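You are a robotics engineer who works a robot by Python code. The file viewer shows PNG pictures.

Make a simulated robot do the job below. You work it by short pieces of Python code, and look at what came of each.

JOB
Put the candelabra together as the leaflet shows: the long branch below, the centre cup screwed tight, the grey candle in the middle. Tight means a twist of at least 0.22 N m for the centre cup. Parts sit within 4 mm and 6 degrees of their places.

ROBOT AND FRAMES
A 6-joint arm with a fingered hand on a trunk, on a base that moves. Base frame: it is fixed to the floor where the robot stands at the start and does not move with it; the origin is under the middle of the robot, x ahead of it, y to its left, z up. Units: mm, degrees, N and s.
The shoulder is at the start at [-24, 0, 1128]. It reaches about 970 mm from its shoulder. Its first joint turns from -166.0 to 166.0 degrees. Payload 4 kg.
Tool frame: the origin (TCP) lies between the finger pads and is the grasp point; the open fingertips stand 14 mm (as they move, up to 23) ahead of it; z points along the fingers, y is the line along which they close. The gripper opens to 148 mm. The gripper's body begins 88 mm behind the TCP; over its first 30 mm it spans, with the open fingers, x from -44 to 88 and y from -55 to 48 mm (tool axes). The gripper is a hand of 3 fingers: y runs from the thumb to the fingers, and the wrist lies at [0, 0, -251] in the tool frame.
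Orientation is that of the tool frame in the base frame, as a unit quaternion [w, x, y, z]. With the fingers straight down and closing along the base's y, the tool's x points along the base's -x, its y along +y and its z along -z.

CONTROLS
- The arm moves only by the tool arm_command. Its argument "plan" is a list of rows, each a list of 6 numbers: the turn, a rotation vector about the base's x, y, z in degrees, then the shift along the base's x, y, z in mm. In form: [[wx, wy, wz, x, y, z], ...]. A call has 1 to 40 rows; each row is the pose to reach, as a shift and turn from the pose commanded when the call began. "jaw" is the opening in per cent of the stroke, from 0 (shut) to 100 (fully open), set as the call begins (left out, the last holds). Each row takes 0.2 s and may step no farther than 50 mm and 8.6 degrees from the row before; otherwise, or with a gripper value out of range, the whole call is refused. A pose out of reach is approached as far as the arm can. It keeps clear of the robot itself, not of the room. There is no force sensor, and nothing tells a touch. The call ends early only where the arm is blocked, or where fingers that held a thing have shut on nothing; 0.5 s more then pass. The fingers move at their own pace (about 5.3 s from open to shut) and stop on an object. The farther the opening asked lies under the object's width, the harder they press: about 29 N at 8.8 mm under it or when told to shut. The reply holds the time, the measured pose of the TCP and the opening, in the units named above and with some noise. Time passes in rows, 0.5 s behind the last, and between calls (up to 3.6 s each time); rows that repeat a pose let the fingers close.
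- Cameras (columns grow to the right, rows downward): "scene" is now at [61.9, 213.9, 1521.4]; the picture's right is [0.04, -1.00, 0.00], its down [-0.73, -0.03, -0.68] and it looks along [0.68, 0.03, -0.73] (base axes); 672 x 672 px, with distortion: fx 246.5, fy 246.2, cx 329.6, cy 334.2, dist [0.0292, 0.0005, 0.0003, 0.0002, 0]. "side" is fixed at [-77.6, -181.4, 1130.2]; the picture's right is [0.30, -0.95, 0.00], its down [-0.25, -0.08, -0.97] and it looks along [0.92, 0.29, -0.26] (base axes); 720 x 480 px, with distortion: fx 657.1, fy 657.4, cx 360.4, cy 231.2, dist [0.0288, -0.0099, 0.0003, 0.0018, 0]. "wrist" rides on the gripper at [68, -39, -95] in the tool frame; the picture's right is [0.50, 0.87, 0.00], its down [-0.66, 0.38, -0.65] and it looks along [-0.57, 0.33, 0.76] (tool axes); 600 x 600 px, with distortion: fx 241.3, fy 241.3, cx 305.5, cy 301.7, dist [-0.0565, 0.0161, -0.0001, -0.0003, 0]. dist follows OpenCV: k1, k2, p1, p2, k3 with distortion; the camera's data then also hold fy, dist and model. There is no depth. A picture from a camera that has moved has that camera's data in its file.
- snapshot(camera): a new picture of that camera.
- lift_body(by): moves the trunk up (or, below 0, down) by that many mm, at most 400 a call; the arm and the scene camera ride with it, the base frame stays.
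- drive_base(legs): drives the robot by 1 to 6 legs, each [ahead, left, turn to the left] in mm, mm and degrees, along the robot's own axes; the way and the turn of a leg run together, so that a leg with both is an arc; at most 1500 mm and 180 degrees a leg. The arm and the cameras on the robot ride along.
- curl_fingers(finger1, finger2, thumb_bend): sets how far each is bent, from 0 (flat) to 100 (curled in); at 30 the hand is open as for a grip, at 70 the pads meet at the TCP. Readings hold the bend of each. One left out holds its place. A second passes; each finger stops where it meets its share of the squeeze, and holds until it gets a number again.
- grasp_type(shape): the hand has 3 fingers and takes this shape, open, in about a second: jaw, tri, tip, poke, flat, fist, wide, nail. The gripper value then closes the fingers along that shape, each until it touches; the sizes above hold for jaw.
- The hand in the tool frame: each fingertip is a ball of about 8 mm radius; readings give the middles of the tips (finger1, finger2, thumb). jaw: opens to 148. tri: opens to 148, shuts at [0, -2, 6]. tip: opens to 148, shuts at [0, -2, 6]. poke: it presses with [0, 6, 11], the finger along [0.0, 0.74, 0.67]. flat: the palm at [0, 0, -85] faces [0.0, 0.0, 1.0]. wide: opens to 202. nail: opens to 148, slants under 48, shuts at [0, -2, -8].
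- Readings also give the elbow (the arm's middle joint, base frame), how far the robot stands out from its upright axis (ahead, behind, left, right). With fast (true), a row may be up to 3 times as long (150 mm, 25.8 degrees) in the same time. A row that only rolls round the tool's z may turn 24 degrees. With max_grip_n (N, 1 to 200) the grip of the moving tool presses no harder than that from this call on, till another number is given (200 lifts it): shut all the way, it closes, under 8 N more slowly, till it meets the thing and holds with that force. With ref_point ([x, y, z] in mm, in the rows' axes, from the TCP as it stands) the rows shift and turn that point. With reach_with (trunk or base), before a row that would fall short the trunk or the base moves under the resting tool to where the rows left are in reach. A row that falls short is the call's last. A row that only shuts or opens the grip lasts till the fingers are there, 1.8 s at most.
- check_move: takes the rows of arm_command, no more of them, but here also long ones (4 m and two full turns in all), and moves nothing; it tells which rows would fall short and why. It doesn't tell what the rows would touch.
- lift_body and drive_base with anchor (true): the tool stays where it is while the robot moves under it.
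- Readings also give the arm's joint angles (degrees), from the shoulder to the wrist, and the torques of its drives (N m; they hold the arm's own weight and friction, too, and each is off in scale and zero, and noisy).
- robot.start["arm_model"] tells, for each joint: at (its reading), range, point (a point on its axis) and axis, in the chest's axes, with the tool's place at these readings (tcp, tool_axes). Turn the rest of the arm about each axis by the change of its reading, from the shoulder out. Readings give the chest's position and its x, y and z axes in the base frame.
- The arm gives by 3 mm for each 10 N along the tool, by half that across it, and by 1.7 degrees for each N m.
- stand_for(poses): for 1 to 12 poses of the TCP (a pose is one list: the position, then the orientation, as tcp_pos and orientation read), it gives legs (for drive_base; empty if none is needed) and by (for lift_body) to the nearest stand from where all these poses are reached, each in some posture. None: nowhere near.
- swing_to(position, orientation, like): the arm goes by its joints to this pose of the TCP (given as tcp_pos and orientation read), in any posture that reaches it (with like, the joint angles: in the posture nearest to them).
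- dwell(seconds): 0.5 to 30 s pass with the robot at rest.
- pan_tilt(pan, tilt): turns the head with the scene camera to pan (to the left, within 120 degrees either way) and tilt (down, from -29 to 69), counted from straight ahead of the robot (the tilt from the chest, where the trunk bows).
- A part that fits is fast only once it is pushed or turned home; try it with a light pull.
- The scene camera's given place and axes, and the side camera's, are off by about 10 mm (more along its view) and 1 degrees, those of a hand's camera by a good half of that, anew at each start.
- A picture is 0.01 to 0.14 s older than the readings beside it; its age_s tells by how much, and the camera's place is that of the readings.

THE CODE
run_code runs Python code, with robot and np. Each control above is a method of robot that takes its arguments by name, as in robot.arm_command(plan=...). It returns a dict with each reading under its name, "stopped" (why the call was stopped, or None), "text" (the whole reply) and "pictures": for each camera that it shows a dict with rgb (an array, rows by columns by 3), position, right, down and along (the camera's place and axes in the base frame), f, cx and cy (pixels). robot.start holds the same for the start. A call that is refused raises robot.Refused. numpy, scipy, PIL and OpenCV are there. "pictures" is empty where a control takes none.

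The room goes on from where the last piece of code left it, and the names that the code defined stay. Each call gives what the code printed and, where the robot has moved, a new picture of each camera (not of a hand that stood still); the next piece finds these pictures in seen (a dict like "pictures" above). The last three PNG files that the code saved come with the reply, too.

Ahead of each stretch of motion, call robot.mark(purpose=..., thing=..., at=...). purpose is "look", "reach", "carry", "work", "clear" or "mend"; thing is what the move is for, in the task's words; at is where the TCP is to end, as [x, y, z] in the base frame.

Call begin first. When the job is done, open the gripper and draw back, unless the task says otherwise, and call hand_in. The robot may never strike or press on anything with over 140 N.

Request:
begin()

```text
The code runs in /workdir/runs/start0.
time_s: 0.0
tcp_pos: [378.9, -181.9, 1050.3]
orientation: [0.0, 0.0, 1.0, 0.001]
grip_width: 147.8
shape: jaw
bend: [30.0, 30.0, 30.0]
fingertips: [[71.1, 40.7, 6.5], [-70.5, 40.9, 6.3], [0.0, -82.1, 6.0]]
joint angles: [25.8, 9.4, 0.0, 110.3, 4.0, 53.6, -118.0]
joint torques: [0.55, -13.11, 0.13, -6.26, -0.13, 0.02, -0.15]
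elbow: [109.8, -45.1, 1475.5]
trunk travel left (down, up): [-277.0, 40.0]
robot x, y, heading: [-1.9, -1.4, -0.0]
stands out: [461.0, 276.0, 331.0, 273.0]
chest position: [-53.4, 0.3, 1132.2]
chest axes: [[0.9915, 0.0, -0.13], [0.0, 1.0, 0.0], [0.13, 0.0, 0.9915]]
head pan, tilt: [2.5, 47.0]
at 0 s; pictures: scene, wrist, side
```

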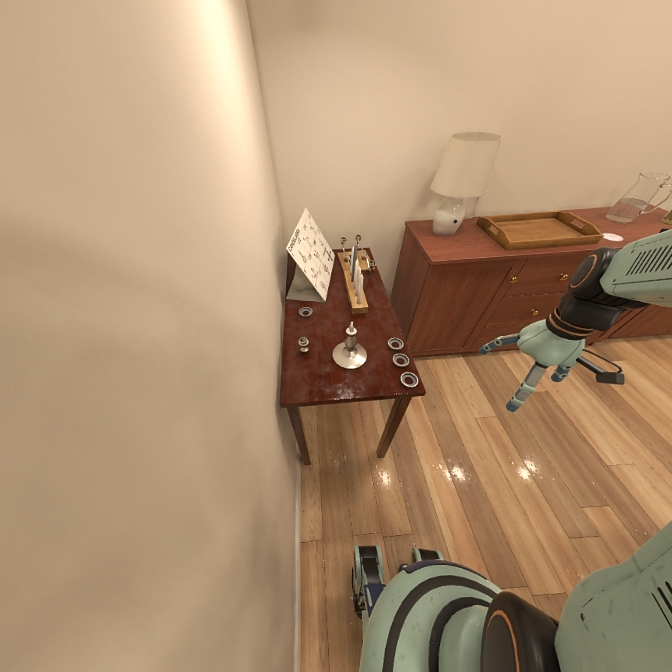

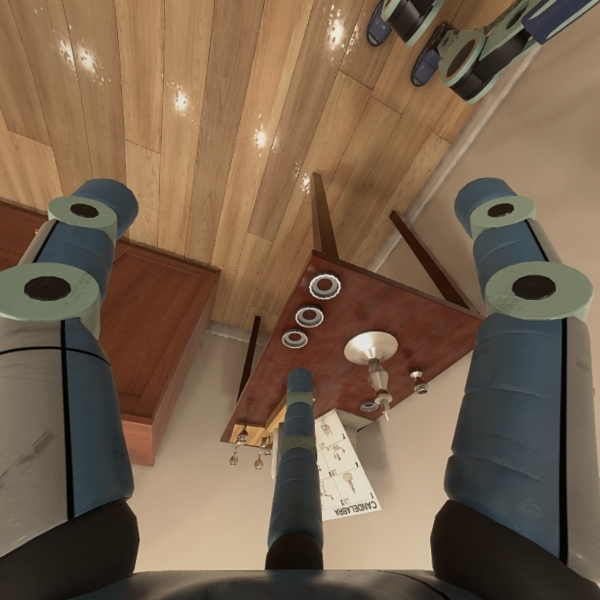

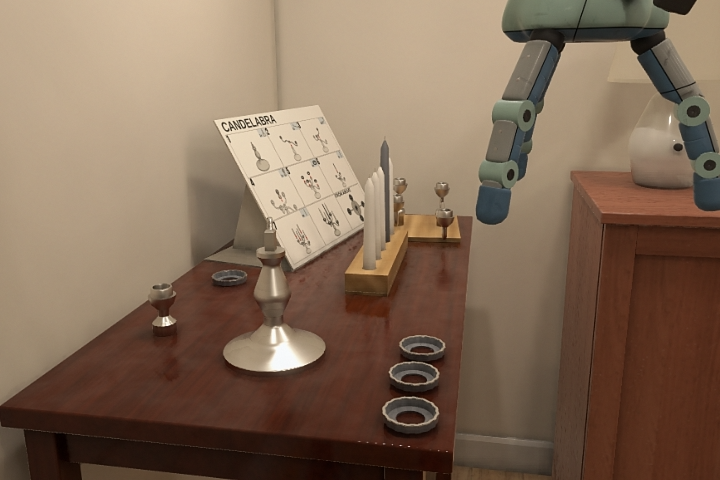

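```python
from PIL import Image
import cv2, json
S=robot.start
print(S.keys())
print(S['text'])
print(json.dumps(S['arm_model'],default=lambda x:np.array(x).tolist()))
for k,p in S['pictures'].items():
    print(k,{a:(b if a!='rgb' else b.shape) for a,b in p.items()})
def crop(p,box,s,name):
    rgb=p['rgb'] if isinstance(p,dict) else p
    im=Image.fromarray(np.asarray(rgb).astype(np.uint8)).crop(box)
    im=im.resize((int(im.width*s),int(im.height*s)),Image.BICUBIC); im.save(name)
P0=S['pictures']
crop(P0['side'],(200,90,480,310),4,'a.png')
crop(P0['scene'],(270,195,440,415),5,'b.png')
crop(P0['wrist'],(210,240,490,530),4,'c.png')
```

```text
dict_keys(['stopped', 'text', 'time_s', 'tcp_pos', 'orientation', 'grip_width', 'shape', 'bend', 'fingertips', 'joint angles', 'joint torques', 'elbow', 'trunk travel left (down, up)', 'robot x, y, heading', 'stands out', 'chest position', 'chest axes', 'head pan, tilt', 'pictures', 'arm_model'])
time_s: 0.0
tcp_pos: [378.9, -181.9, 1050.3]
orientation: [0.0, 0.0, 1.0, 0.001]
grip_width: 147.8
shape: jaw
bend: [30.0, 30.0, 30.0]
fingertips: [[71.1, 40.7, 6.5], [-70.5, 40.9, 6.3], [0.0, -82.1, 6.0]]
joint angles: [25.8, 9.4, 0.0, 110.3, 4.0, 53.6, -118.0]
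joint torques: [0.55, -13.11, 0.13, -6.26, -0.13, 0.02, -0.15]
elbow: [109.8, -45.1, 1475.5]
trunk travel left (down, up): [-277.0, 40.0]
robot x, y, heading: [-1.9, -1.4, -0.0]
stands out: [461.0, 276.0, 331.0, 273.0]
chest position: [-53.4, 0.3, 1132.2]
chest axes: [[0.9915, 0.0, -0.13], [0.0, 1.0, 0.0], [0.13, 0.0, 0.9915]]
head pan, tilt: [2.5, 47.0]
{"at": [25.78, 9.43, 0.0, 110.29, 4.03, 53.61, -117.98], "range": [[-164.0, 164.0], [-84.0, 118.0], [0.0, 0.0], [2.0, 147.0], [-164.0, 164.0], [-115.0, 115.0], [-172.0, 172.0]], "point": [[30.0, 0.0, -167.5], [30.0, 0.0, 0.0], [46.6, -8.0, 110.8], [119.0, -43.0, 363.1], [222.4, -92.9, 341.3], [406.2, -181.7, 224.8], [415.4, -181.7, 155.4]], "axis": [[0.0, 0.0, -1.0], [0.4349, 0.9005, 0.0], [0.0, 0.0, 0.0], [0.4349, 0.9005, 0.0], [0.7821, -0.3777, -0.4956], [0.4652, 0.8831, 0.061], [0.1302, -0.0001, -0.9915]], "slides": [false, false, false, false, false, false, false], "tcp": [438.9, -181.7, -23.7], "tool_axes": [[-0.9915, 0.0, -0.1302], [0.0, 1.0, -0.0001], [0.1302, -0.0001, -0.9915]]}
scene {'position': array([  61.9,  213.9, 1521.4]), 'right': array([ 0.0438, -0.999 ,  0.    ]), 'down': array([-0.7309, -0.032 , -0.6817]), 'along': array([ 0.6811,  0.0298, -0.7316]), 'f': 246.5, 'cx': 329.6, 'cy': 334.2, 'fy': 246.2, 'dist': array([0.0292, 0.0005, 0.0003, 0.0002, 0.    ]), 'model': 'radial', 'age_s': 0.043, 'rgb': (672, 672, 3)}
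wrist {'position': array([ 312. , -219.2, 1144.2]), 'right': array([-5.001e-01,  8.659e-01,  4.000e-04]), 'down': array([0.6553, 0.3782, 0.6539]), 'along': array([ 0.566 ,  0.3273, -0.7566]), 'f': 241.3, 'cx': 305.5, 'cy': 301.7, 'fy': 241.3, 'dist': array([-0.0565,  0.0161, -0.0001, -0.0003,  0.    ]), 'model': 'radial', 'age_s': 0.016, 'rgb': (600, 600, 3)}
side {'position': array([ -77.6, -181.4, 1130.2]), 'right': array([ 0.3029, -0.953 ,  0.    ]), 'down': array([-0.2473, -0.0786, -0.9657]), 'along': array([ 0.9204,  0.2925, -0.2595]), 'f': 657.1, 'cx': 360.4, 'cy': 231.2, 'fy': 657.4, 'dist': array([ 0.0288, -0.0099,  0.0003,  0.0018,  0.    ]), 'model': 'radial', 'age_s': 0.075, 'rgb': (480, 720, 3)}
at 0 s; pictures: a.png, b.png, c.png
```

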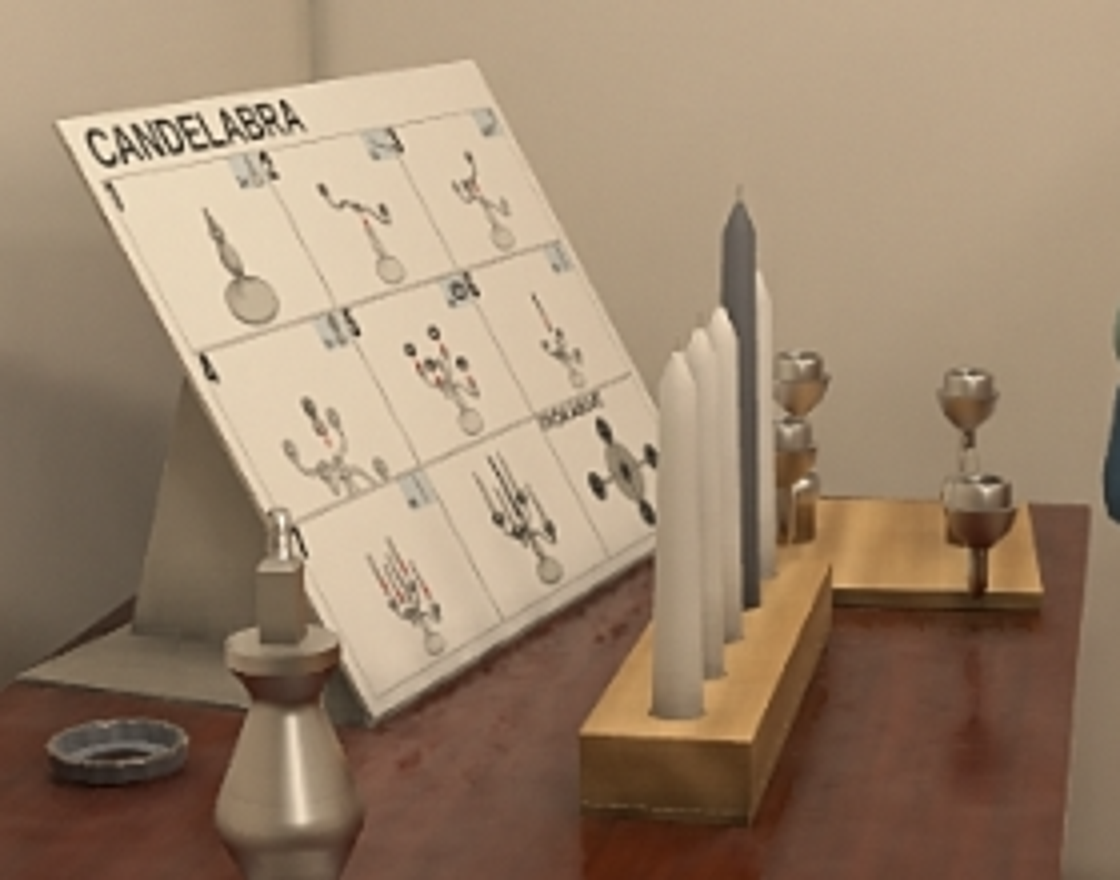

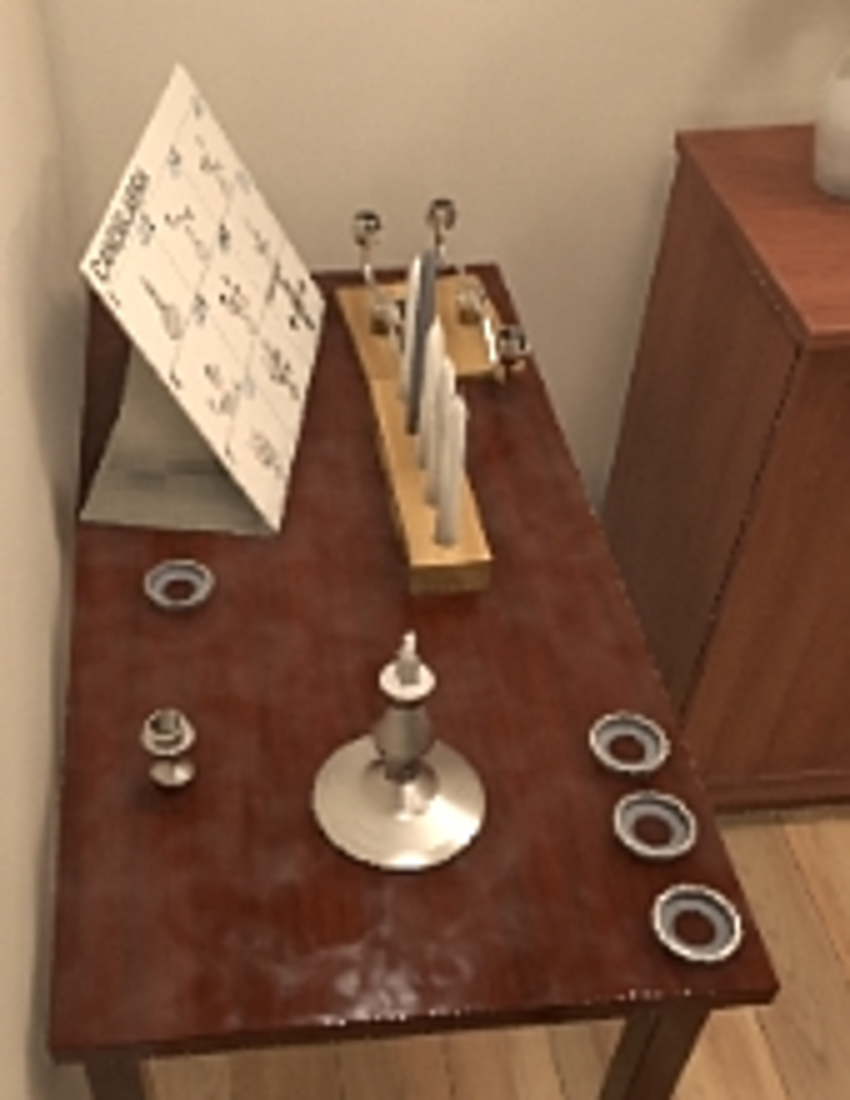

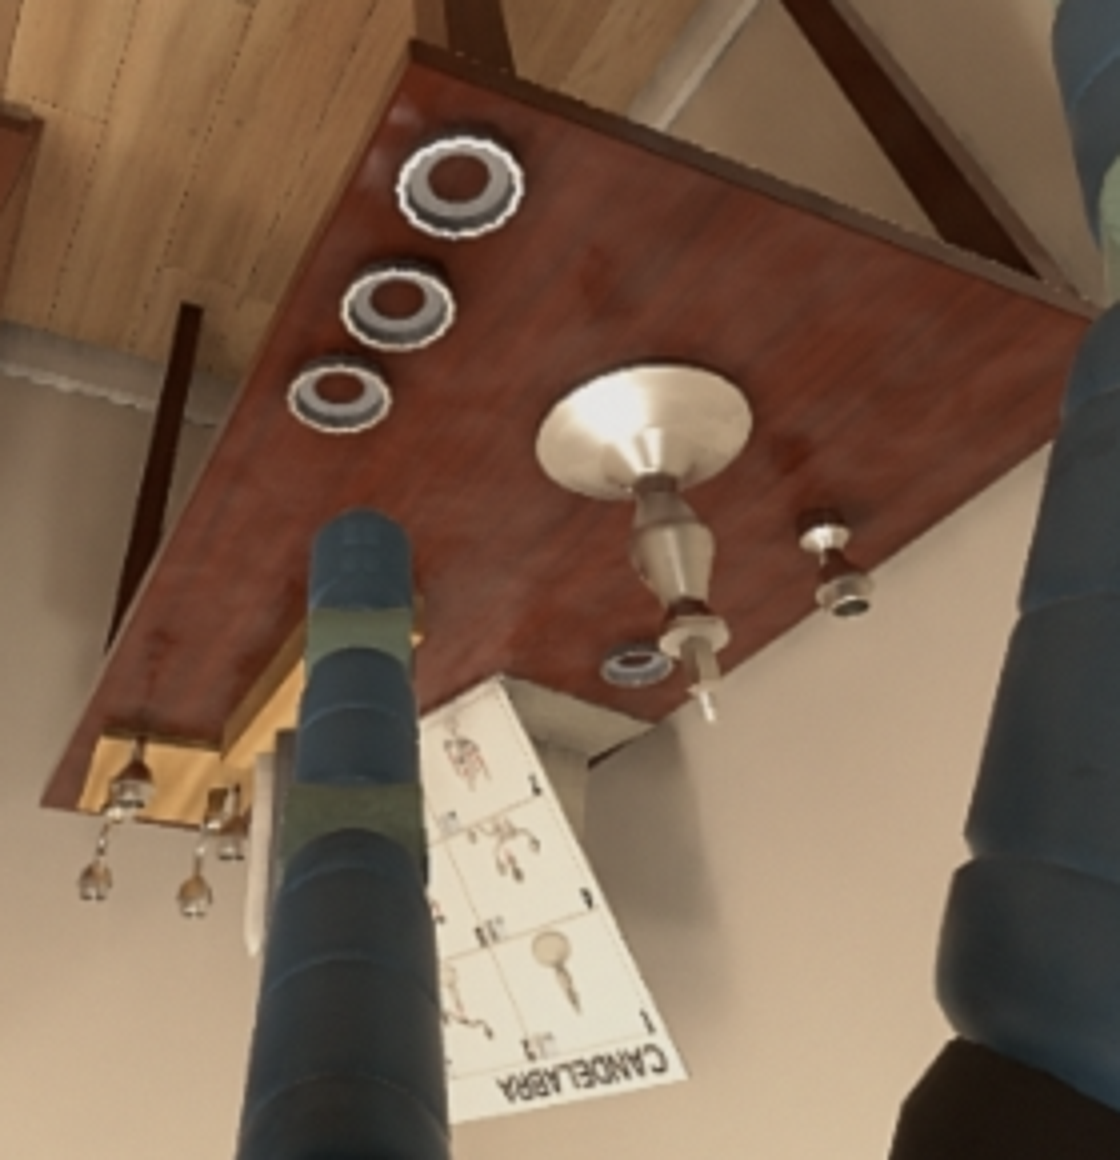

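```python
from scipy.spatial.transform import Rotation as Rot
from scipy.optimize import least_squares
def Kof(p): return np.array([[p['f'],0,p['cx']],[0,p.get('fy',p['f']),p['cy']],[0,0,1.]])
def Rof(p): return np.array([p['right'],p['down'],p['along']]).T
def ray(p,uv):
    x=cv2.undistortPointsIter(np.array([[uv]],float),Kof(p),np.array(p['dist'],float),None,None,(cv2.TERM_CRITERIA_COUNT|cv2.TERM_CRITERIA_EPS,50,1e-9))[0,0]
    d=Rof(p)@np.array([x[0],x[1],1]); return np.array(p['position'],float),d/np.linalg.norm(d)
def proj(p,X):
    X=np.atleast_2d(np.array(X,float)); c=(X-p['position'])@Rof(p)
    return cv2.projectPoints(c,np.zeros(3),np.zeros(3),Kof(p),np.array(p['dist'],float))[0][:,0]
def onz(p,uv,z):
    o,d=ray(p,uv); return o+d*(z-o[2])/d[2]
def tri(*obs):
    A=np.zeros((3,3));b=np.zeros(3);rs=[]
    for p,uv in obs:
        o,d=ray(p,uv);M=np.eye(3)-np.outer(d,d);A+=M;b+=M@o;rs.append((o,M))
    X=np.linalg.solve(A,b);return X.round(1),[round(float(np.linalg.norm(M@(X-o))),1) for o,M in rs]
def avg(cam,n=6):
    L=[robot.snapshot(camera=cam)['pictures'][cam] for i in range(n)]
    p=dict(L[-1]);p['rgb']=np.mean([l['rgb'] for l in L],0)
    for k in ['position','right','down','along']: p[k]=np.mean([l[k] for l in L],0)
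    return p
r=robot.snapshot(camera='side');print(r['text'])
A0={c:avg(c) for c in ['side','scene','wrist']}
print(robot.snapshot(camera='side')['text'])
sc,sd,wr=A0['scene'],A0['side'],A0['wrist']
def s5(x,y): return (270+x/5-.5,195+y/5-.5)
def w4(x,y): return (210+x/4-.5,240+y/4-.5)
for n,a,b,c in [('corner NR',s5(778,985),(452,450),w4(412,57)),('corner NL',s5(50,1045),(0,405),w4(1095,315)),('far R',s5(498,264),(472,216),w4(42,805)),
 ('ring1',s5(697,922),(410.5,410),w4(461,187)),('ring2',s5(655,824),(414,373),w4(398,308)),('ring3',s5(629,742),(422,345),w4(340,397)),('ring4',s5(179,582),(229,275),w4(637,666)),
 ('stem top',s5(409,632),(269.5,217),w4(712,722)),('cup top',s5(166,720),(162,286),w4(852,606)),('leaf TL',s5(80,268),(213.5,120),w4(689,1078)),('leaf BL',s5(279,530),(292.5,270),w4(503,676))]:
    print(n,tri((sc,a),(sd,b),(wr,c)),tri((sc,a),(sd,b))[0],tri((wr,c),(sd,b))[0],tri((sc,a),(wr,c))[0])
src=np.float32([[213.5,120],[318,105],[379,222],[292.5,270]])
H=cv2.getPerspectiveTransform(src,np.float32([[0,0],[1400,0],[1400,1000],[0,1000]]))
Image.fromarray(cv2.warpPerspective(sd['rgb'],H,(1400,1000),flags=cv2.INTER_CUBIC).clip(0,255).astype(np.uint8)).save('a.png')
crop(sd,(130,200,340,390),5,'b.png')
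crop(sd,(360,320,470,450),8,'c.png')
```

```text
taken
taken
corner NR (array([507.3, -95. , 750.3]), [11.7, 4.9, 7.5]) [518.2 -96.  744.4] [499.5 -94.6 749.8] [504.8 -96.2 759.2]
corner NL (array([455.5, 408.4, 726.3]), [8.6, 19.8, 19.1]) [444.3 404.3 750.2] [454.9 416.4 720.4] [464.2 408.5 707.9]
far R (array([1540.7,   34.4,  743.6]), [9.3, 7.0, 2.7]) [1547.3   33.3  741.7] [1581.2   44.7  728.4] [1532.3   32.2  750.3]
ring1 (array([548.8, -42.3, 763.7]), [10.9, 5.9, 5.4]) [557.6 -43.4 758.8] [545.1 -40.  759.7] [545.5 -44.1 773.5]
ring2 (array([637.7, -26. , 761.4]), [10.6, 6.1, 4.8]) [645.4 -27.1 757.7] [636.4 -22.7 756.1] [633.7 -28.  770.5]
ring3 (array([721.6, -17.6, 760.1]), [10.7, 6.2, 4.6]) [729.  -18.8 756.9] [722.  -13.7 754. ] [717.  -19.6 768.6]
ring4 (array([899.6, 367.2, 761.9]), [9.1, 7.2, 2.7]) [906.6 368.5 758. ] [907.5 377.8 753.9] [895.3 362.2 769.5]
stem top (array([660.6, 171.2, 937.3]), [8.3, 6.6, 3.2]) [667.2 171.3 933.9] [661.9 176.3 933. ] [658.  168.3 943.2]
cup top (array([673.7, 347. , 821.8]), [10.2, 7.2, 4.3]) [682.9 349.4 816.2] [672.4 351.7 817.4] [670.9 342.4 829.5]
leaf TL (array([ 994.9,  437.3, 1021.1]), [4.1, 6.8, 4.0]) [1001.5  439.6 1017. ] [1005.5  447.5 1018.4] [ 990.4  433.3 1026.3]
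leaf BL (array([979.8, 281.5, 757.1]), [12.2, 9.4, 4.8]) [992.9 282.6 750.2] [987.5 291.3 747.9] [971.7 276.2 768.3]
at 0 s; pictures: a.png, b.png, c.png
```

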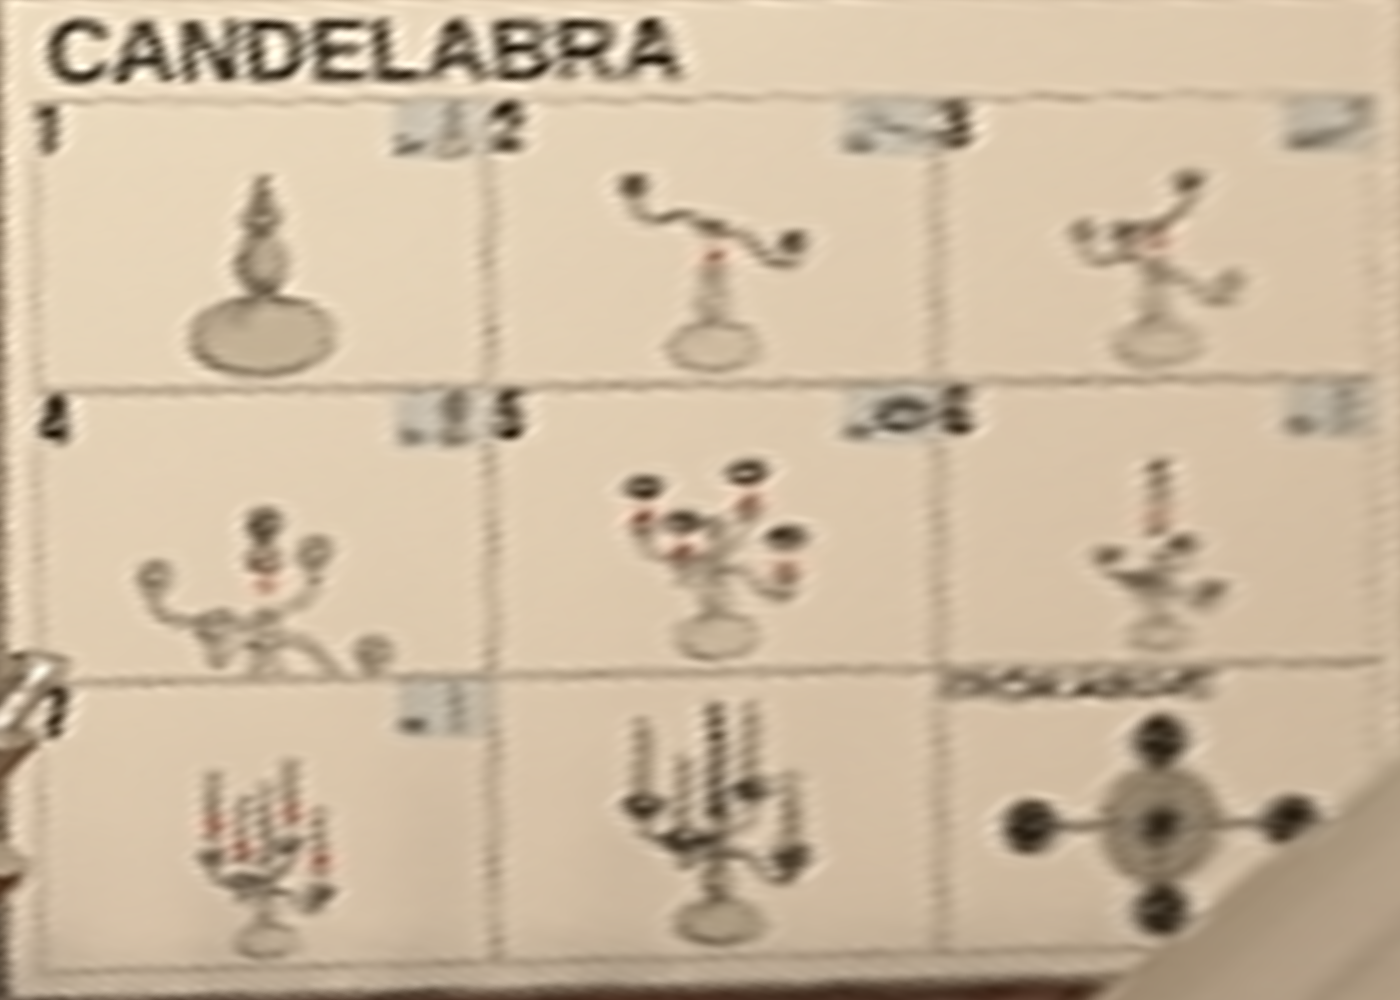

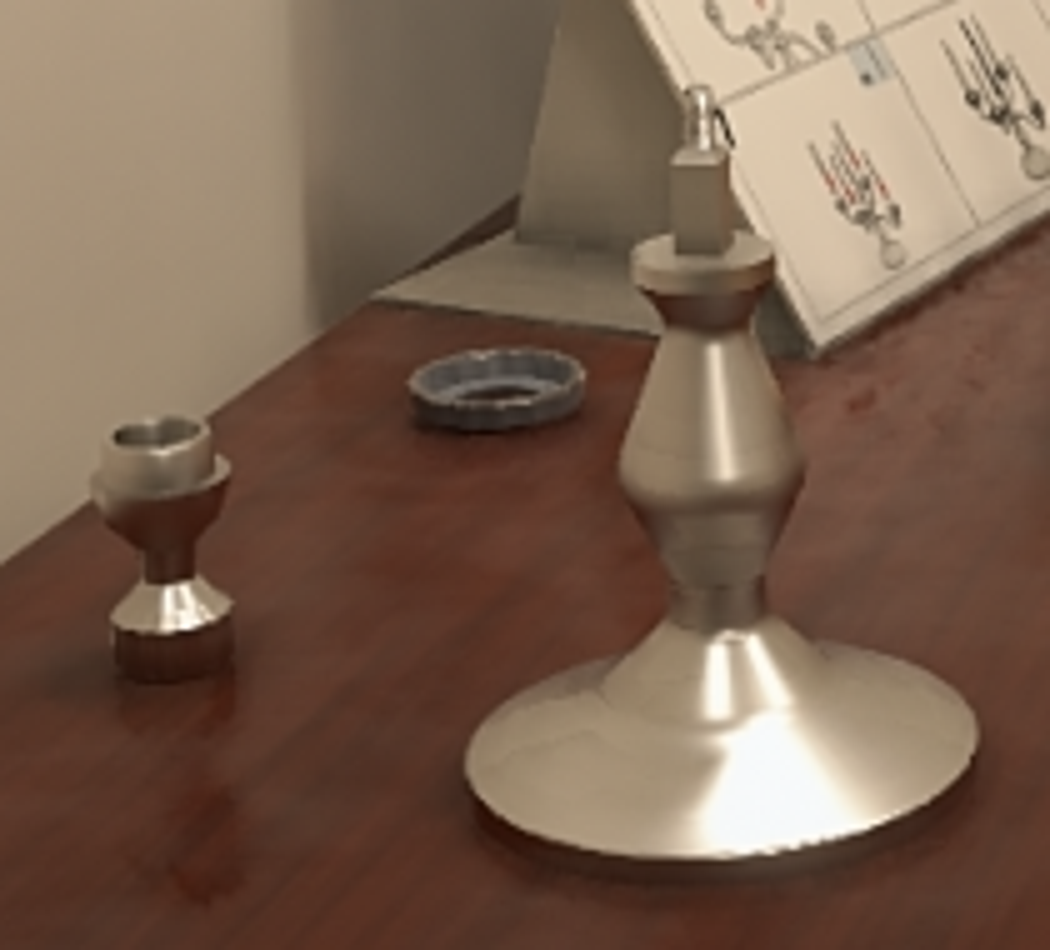

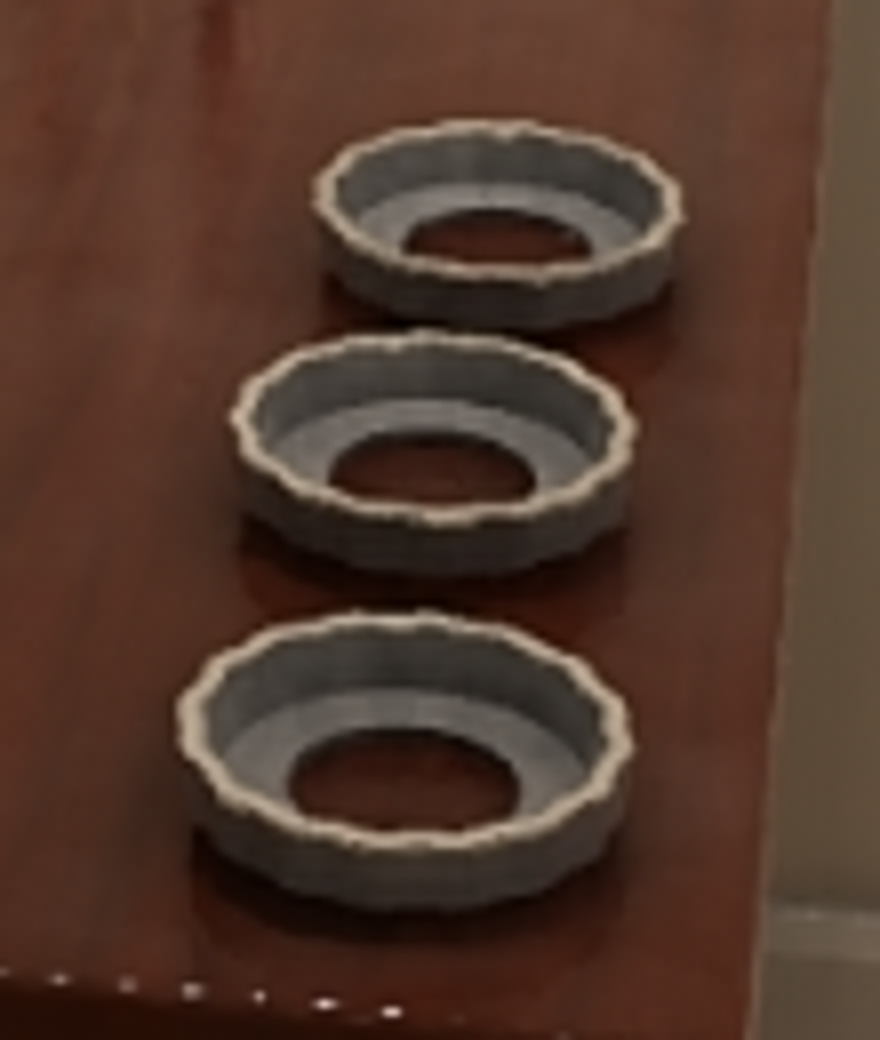

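```python
def d4(x,y): return (200+x/4-.5,90+y/4-.5)
for n,a,b,c in [('sideb FL top',(431,262),(601,216),(220,270)),('sideb BL top',(405.5,221),(571,171),None),
  ('grey top',s5(428,250),d4(740,200),None),('cand1 top',s5(458,398),d4(680,352),None),('cand1 base',s5(447,540),d4(678,712),None),
  ('brA near',s5(512,335),d4(979,480),w4(130,803)),('brA far',s5(442,207),d4(967,372),w4(94,895)),('brB far',s5(366,219),d4(799,356),w4(195,912)),('leaf TR',s5(179,63),d4(473,60),None)]:
    obs=[(sc,a),(sd,b)]+([(wr,c)] if c else [])
    print(n,tri(*obs))
print('sideboard floor',onz(sc,(410,356),0),onz(sc,(660,336),0),onz(sc,(431,262),830),onz(sc,(590,250),830), onz(wr,(220,270),830),onz(wr,(220,270),60),onz(wr,(152,425),830))
crop(wr,(340,0,600,130),5,'a.png')
crop(sc,(330,500,672,672),4,'b.png')
crop(sd,(360,160,480,260),10,'c.png')
for i in range(4): print(robot.snapshot(camera='wrist')['pictures']['wrist']['position'],robot.snapshot(camera='scene')['pictures']['scene']['position'])
print(robot.snapshot(camera='wrist').keys())
def qd(yaw): # tool down, rotated by yaw about base z from the start orientation
    q=(Rot.from_euler('z',yaw,degrees=True)*Rot.from_quat([0,1,0,0])).as_quat();return [q[3],q[0],q[1],q[2]]
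poses=[[674,347,810]+qd(97),[900,367,762]+qd(97),[549,-42,762]+qd(97),[660,171,1180]+qd(97),[1350,180,800]+qd(97),[1370,70,800]+qd(97),[645,290,1130]+qd(97)]
print(robot.stand_for(poses=poses))
```

```text
sideb FL top (array([ 576.4, -161.2, 1025.8]), [209.7, 68.9, 150.6])
sideb BL top (array([1699.8, -195.2,  843.8]), [9.2, 9.2])
grey top (array([1121.7,  148.5,  978.2]), [4.5, 4.5])
cand1 top (array([948.8, 125.1, 937.3]), [4.9, 4.9])
cand1 base (array([947.3, 122.7, 783.7]), [7.6, 7.6])
brA near (array([1231.8,   48.5,  827.6]), [7.8, 7.3, 0.6])
brA far (array([1522.9,  111.4,  826.8]), [6.7, 6.4, 0.6])
brB far (array([1450.8,  202.7,  845.2]), [6.2, 5.9, 2.1])
leaf TR (array([1442.7,  406.8, 1015.6]), [5.0, 5.0])
sideboard floor [1274.18748257 -358.17250925    0.        ] [ 1575.53876198 -2361.66732174     0.        ] [1244.47676213 -264.383697    830.        ] [ 1384.13247566 -1124.49733755   830.        ] [ 557.08658908 -231.08202952  830.        ] [1157.71253939 -260.20094335   60.        ] [1258.4696872  -251.07358321  830.        ]
[ 312.  -219.2 1144.2] [  61.9  213.9 1521.4]
[ 312.  -219.2 1144.2] [  61.9  213.9 1521.4]
[ 312.  -219.2 1144.2] [  61.9  213.9 1521.4]
[ 312.  -219.2 1144.2] [  61.9  213.9 1521.4]
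dict_keys(['stopped', 'text', 'taken', 'pictures'])
{'stopped': None, 'text': 'legs: [[900.0, -150.0, 0.0], [0.0, 0.0, 90.0]]\nby: 0.0', 'legs': [[900.0, -150.0, 0.0], [0.0, 0.0, 90.0]], 'by': 0.0, 'pictures': {}}
at 0 s; pictures: scene, wrist, side, a.png, b.png, c.png
```

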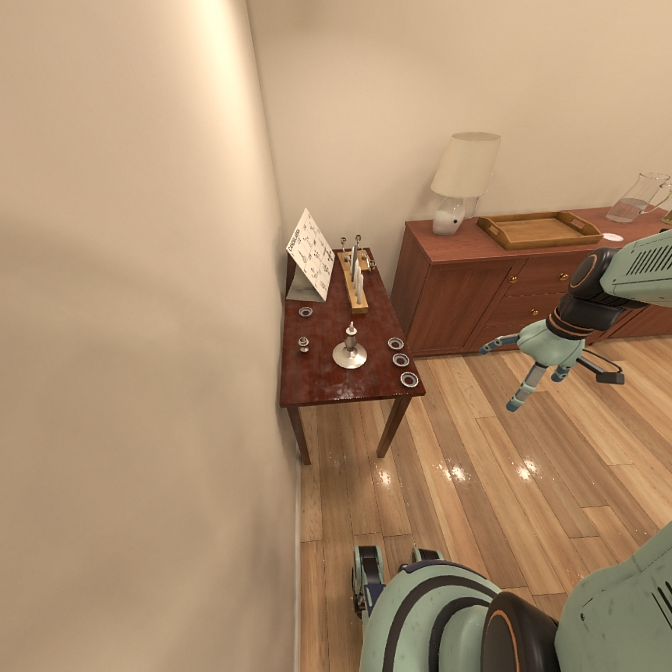

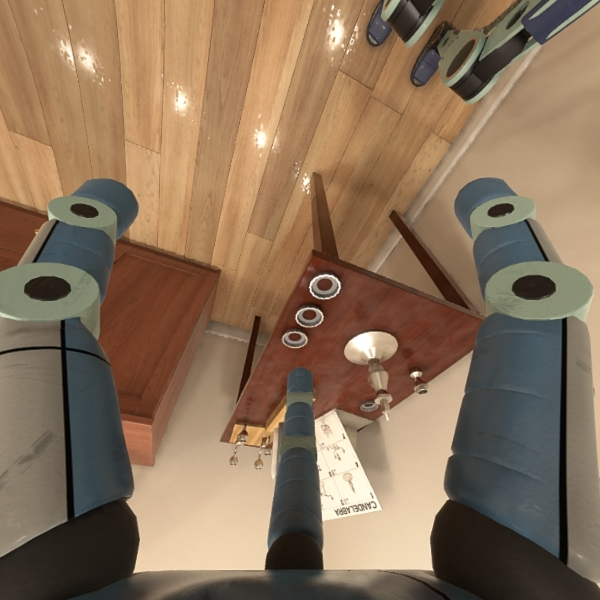

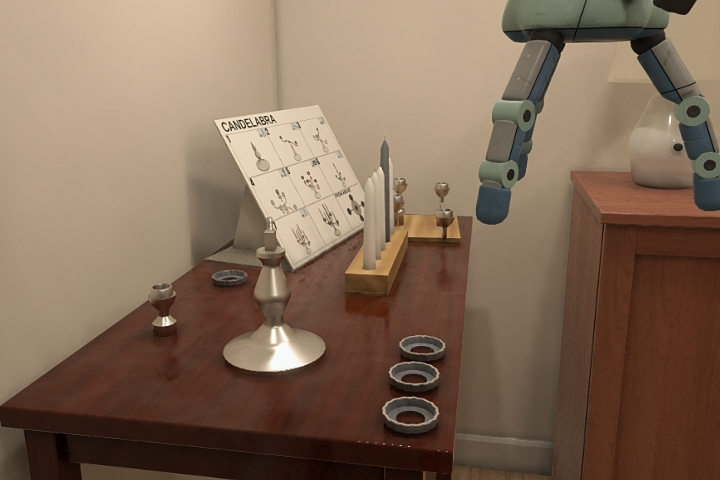

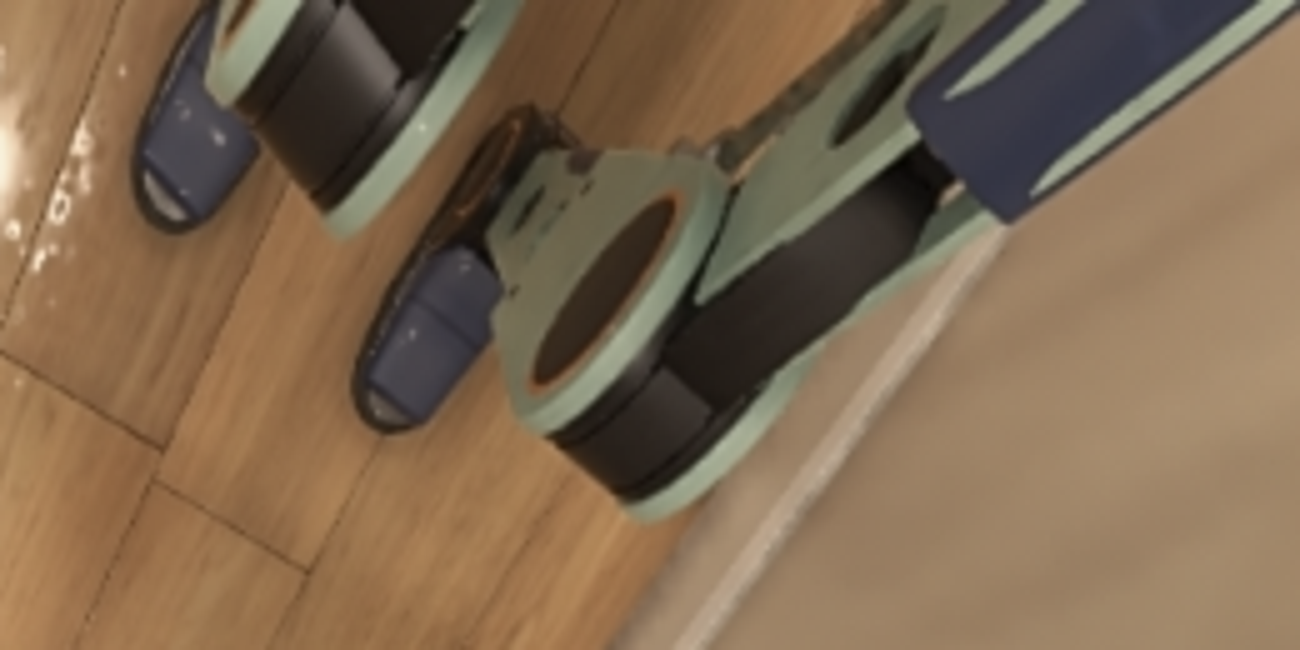

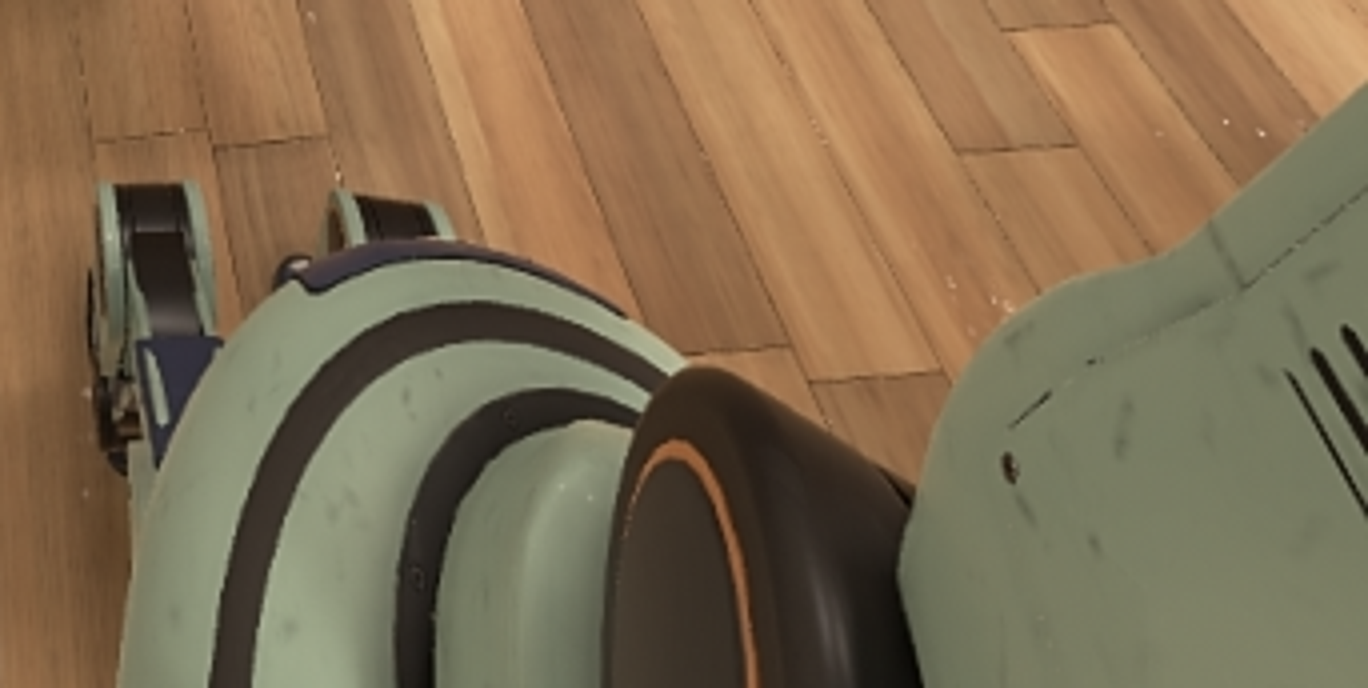

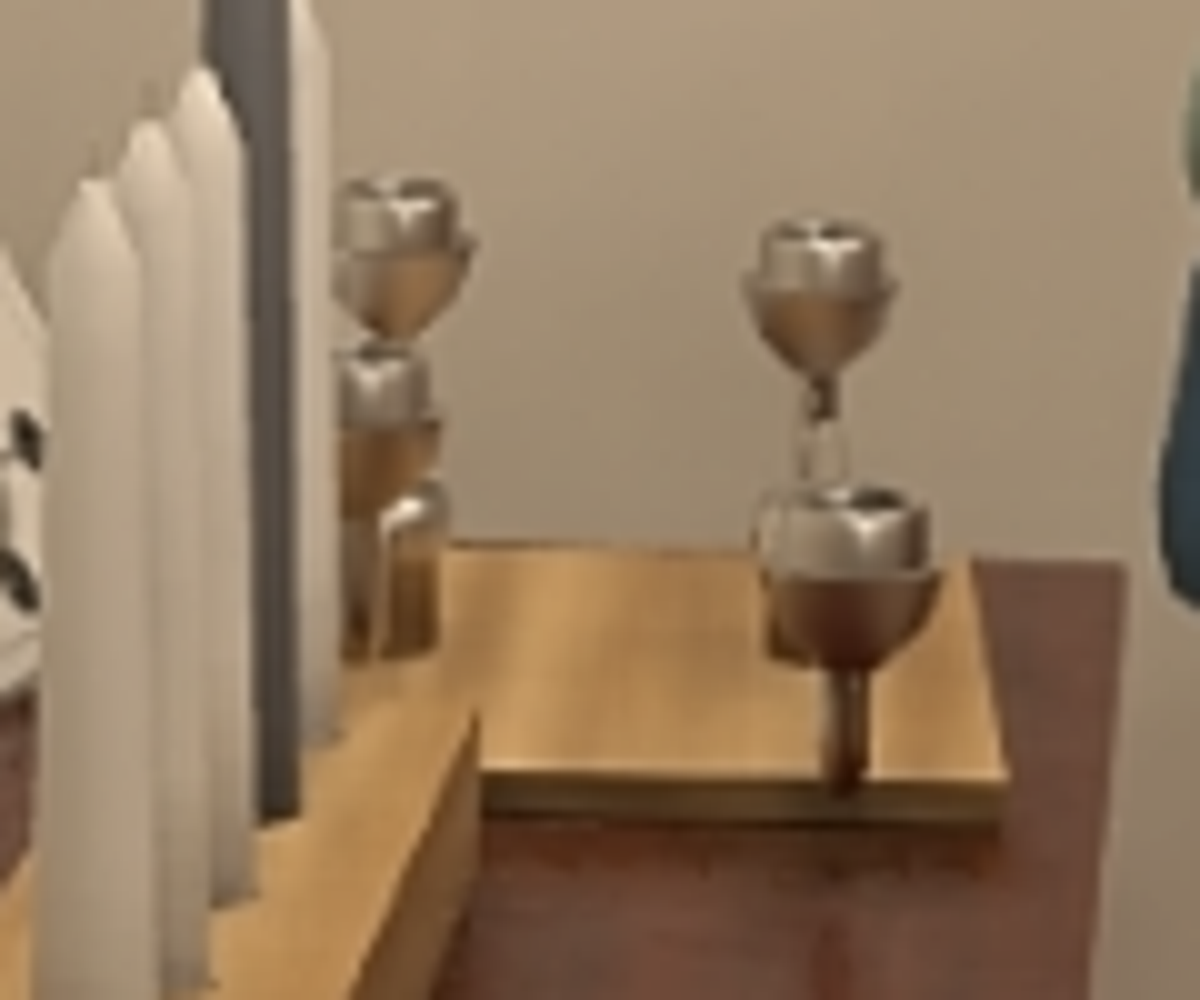

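```python
LOG=[]
def show(r):
    print({k:r[k] for k in ['stopped','time_s','tcp_pos','orientation','grip_width','bend','fingertips','joint angles','joint torques','robot x, y, heading','chest position'] if k in r})
th=np.radians(97);D=np.array([968,-405.]);c,s=np.cos(th/2),np.sin(th/2)
al=np.array([[c,s],[-s,c]])@D/(s/(th/2));print(al)
robot.mark(purpose='reach',thing='long branch',at=[1377,80,790])
r=robot.drive_base(legs=[[float(al[0]),float(al[1]),97]]);print(r['text']);LOG.append(r)
```

```text
[  382.11508607 -1122.70426471]
time_s: 15.7
tcp_pos: [1088.5, -38.3, 1050.8]
orientation: [0.001, 0.721, -0.693, 0.0]
grip_width: 147.8
shape: jaw
bend: [30.0, 30.0, 30.0]
fingertips: [[71.1, 40.7, 6.5], [-70.5, 40.9, 6.3], [0.0, -82.1, 6.0]]
joint angles: [25.8, 9.4, 0.0, 110.3, 4.0, 53.6, -118.0]
joint torques: [0.33, -13.43, 0.67, -6.43, -0.05, 0.02, -0.15]
elbow: [960.2, -309.4, 1477.1]
trunk travel left (down, up): [-277.0, 40.0]
robot x, y, heading: [920.4, -425.7, 92.1]
stands out: [461.0, 277.0, 330.0, 273.0]
chest position: [926.1, -477.1, 1131.2]
chest axes: [[-0.0398, 0.9908, -0.1296], [-0.9992, -0.04, 0.0008], [-0.0044, 0.1296, 0.9916]]
head pan, tilt: [2.5, 47.0]
stopped in leg 1: the robot was blocked; the commanded pose is now the measured one
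at 16 s; pictures: scene, wrist, side
```

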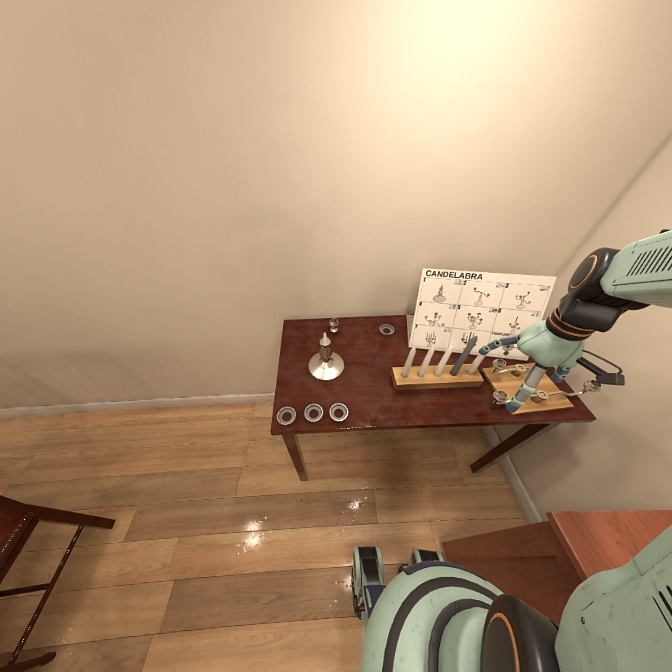

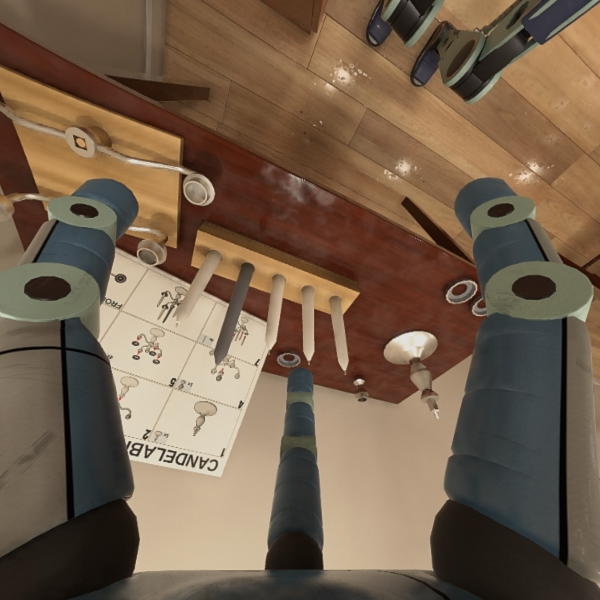

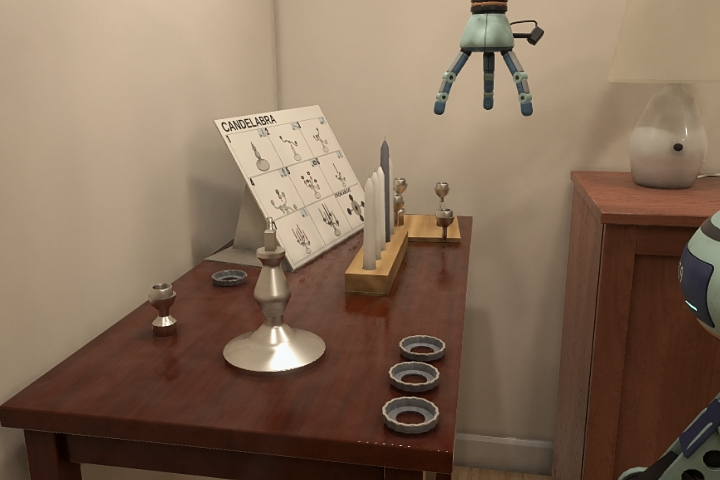

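```python
A1={c:avg(c) for c in ['side','scene','wrist']}
sc1,sd1,wr1=A1['scene'],A1['side'],A1['wrist']
print(sc1['position'],wr1['position'])
print('sideb top FL',tri((sc,(431,262)),(sd,(601,216)),(sc1,(546.5,513))), tri((sc,(431,262)),(sc1,(546.5,513))))
print('sideb floor', onz(wr1,(318,32),0), onz(wr1,(318,32),50), onz(sc1,(443,542),0))
print('table NR',tri((sc,s5(778,985)),(sc1,(271,432))),'far',tri((sc,s5(498,264)),(sc1,(596,419))))
def Rq(q): return Rot.from_quat([q[1],q[2],q[3],q[0]])
def tips(r): return np.array(r['tcp_pos'])+Rq(r['orientation']).apply(r['fingertips'])
print(proj(sd1,tips(r)),proj(sd,tips(S)))
crop(wr1,(0,60,260,300),5,'a.png')
crop(wr1,(90,220,460,490),4,'b.png')
d=np.abs(sd1['rgb']-sd['rgb']*sd1['rgb'][:,:400].mean()/sd['rgb'][:,:400].mean())
crop((d*6).clip(0,255),(0,0,720,480),1.5,'c.png')
```

```text
[ 706.9 -370.4 1521.6] [1131.1 -103.6 1144.3]
sideb top FL (array([1173.2, -240.2,  854.1]), [15.3, 10.9, 7.3]) (array([1158.4, -236.1,  874. ]), [7.5, 7.5])
sideb floor [1188.08710399 -272.70672106    0.        ] [1185.59706187 -265.31763074   50.        ] [1223.48124909 -231.20256762    0.        ]
table NR (array([506.2, -91.3, 773.5]), [0.8, 0.8]) far (array([1481.4,   35.7,  781.5]), [0.9, 0.9])
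[[527.9992106  108.12345377]
 [441.77947308 106.58605524]
 [490.01367829 102.18468706]] [[493.19945805 205.61278899]
 [514.14860931 167.31214287]
 [704.58605841 194.32925334]]
at 16 s; pictures: a.png, b.png, c.png
```

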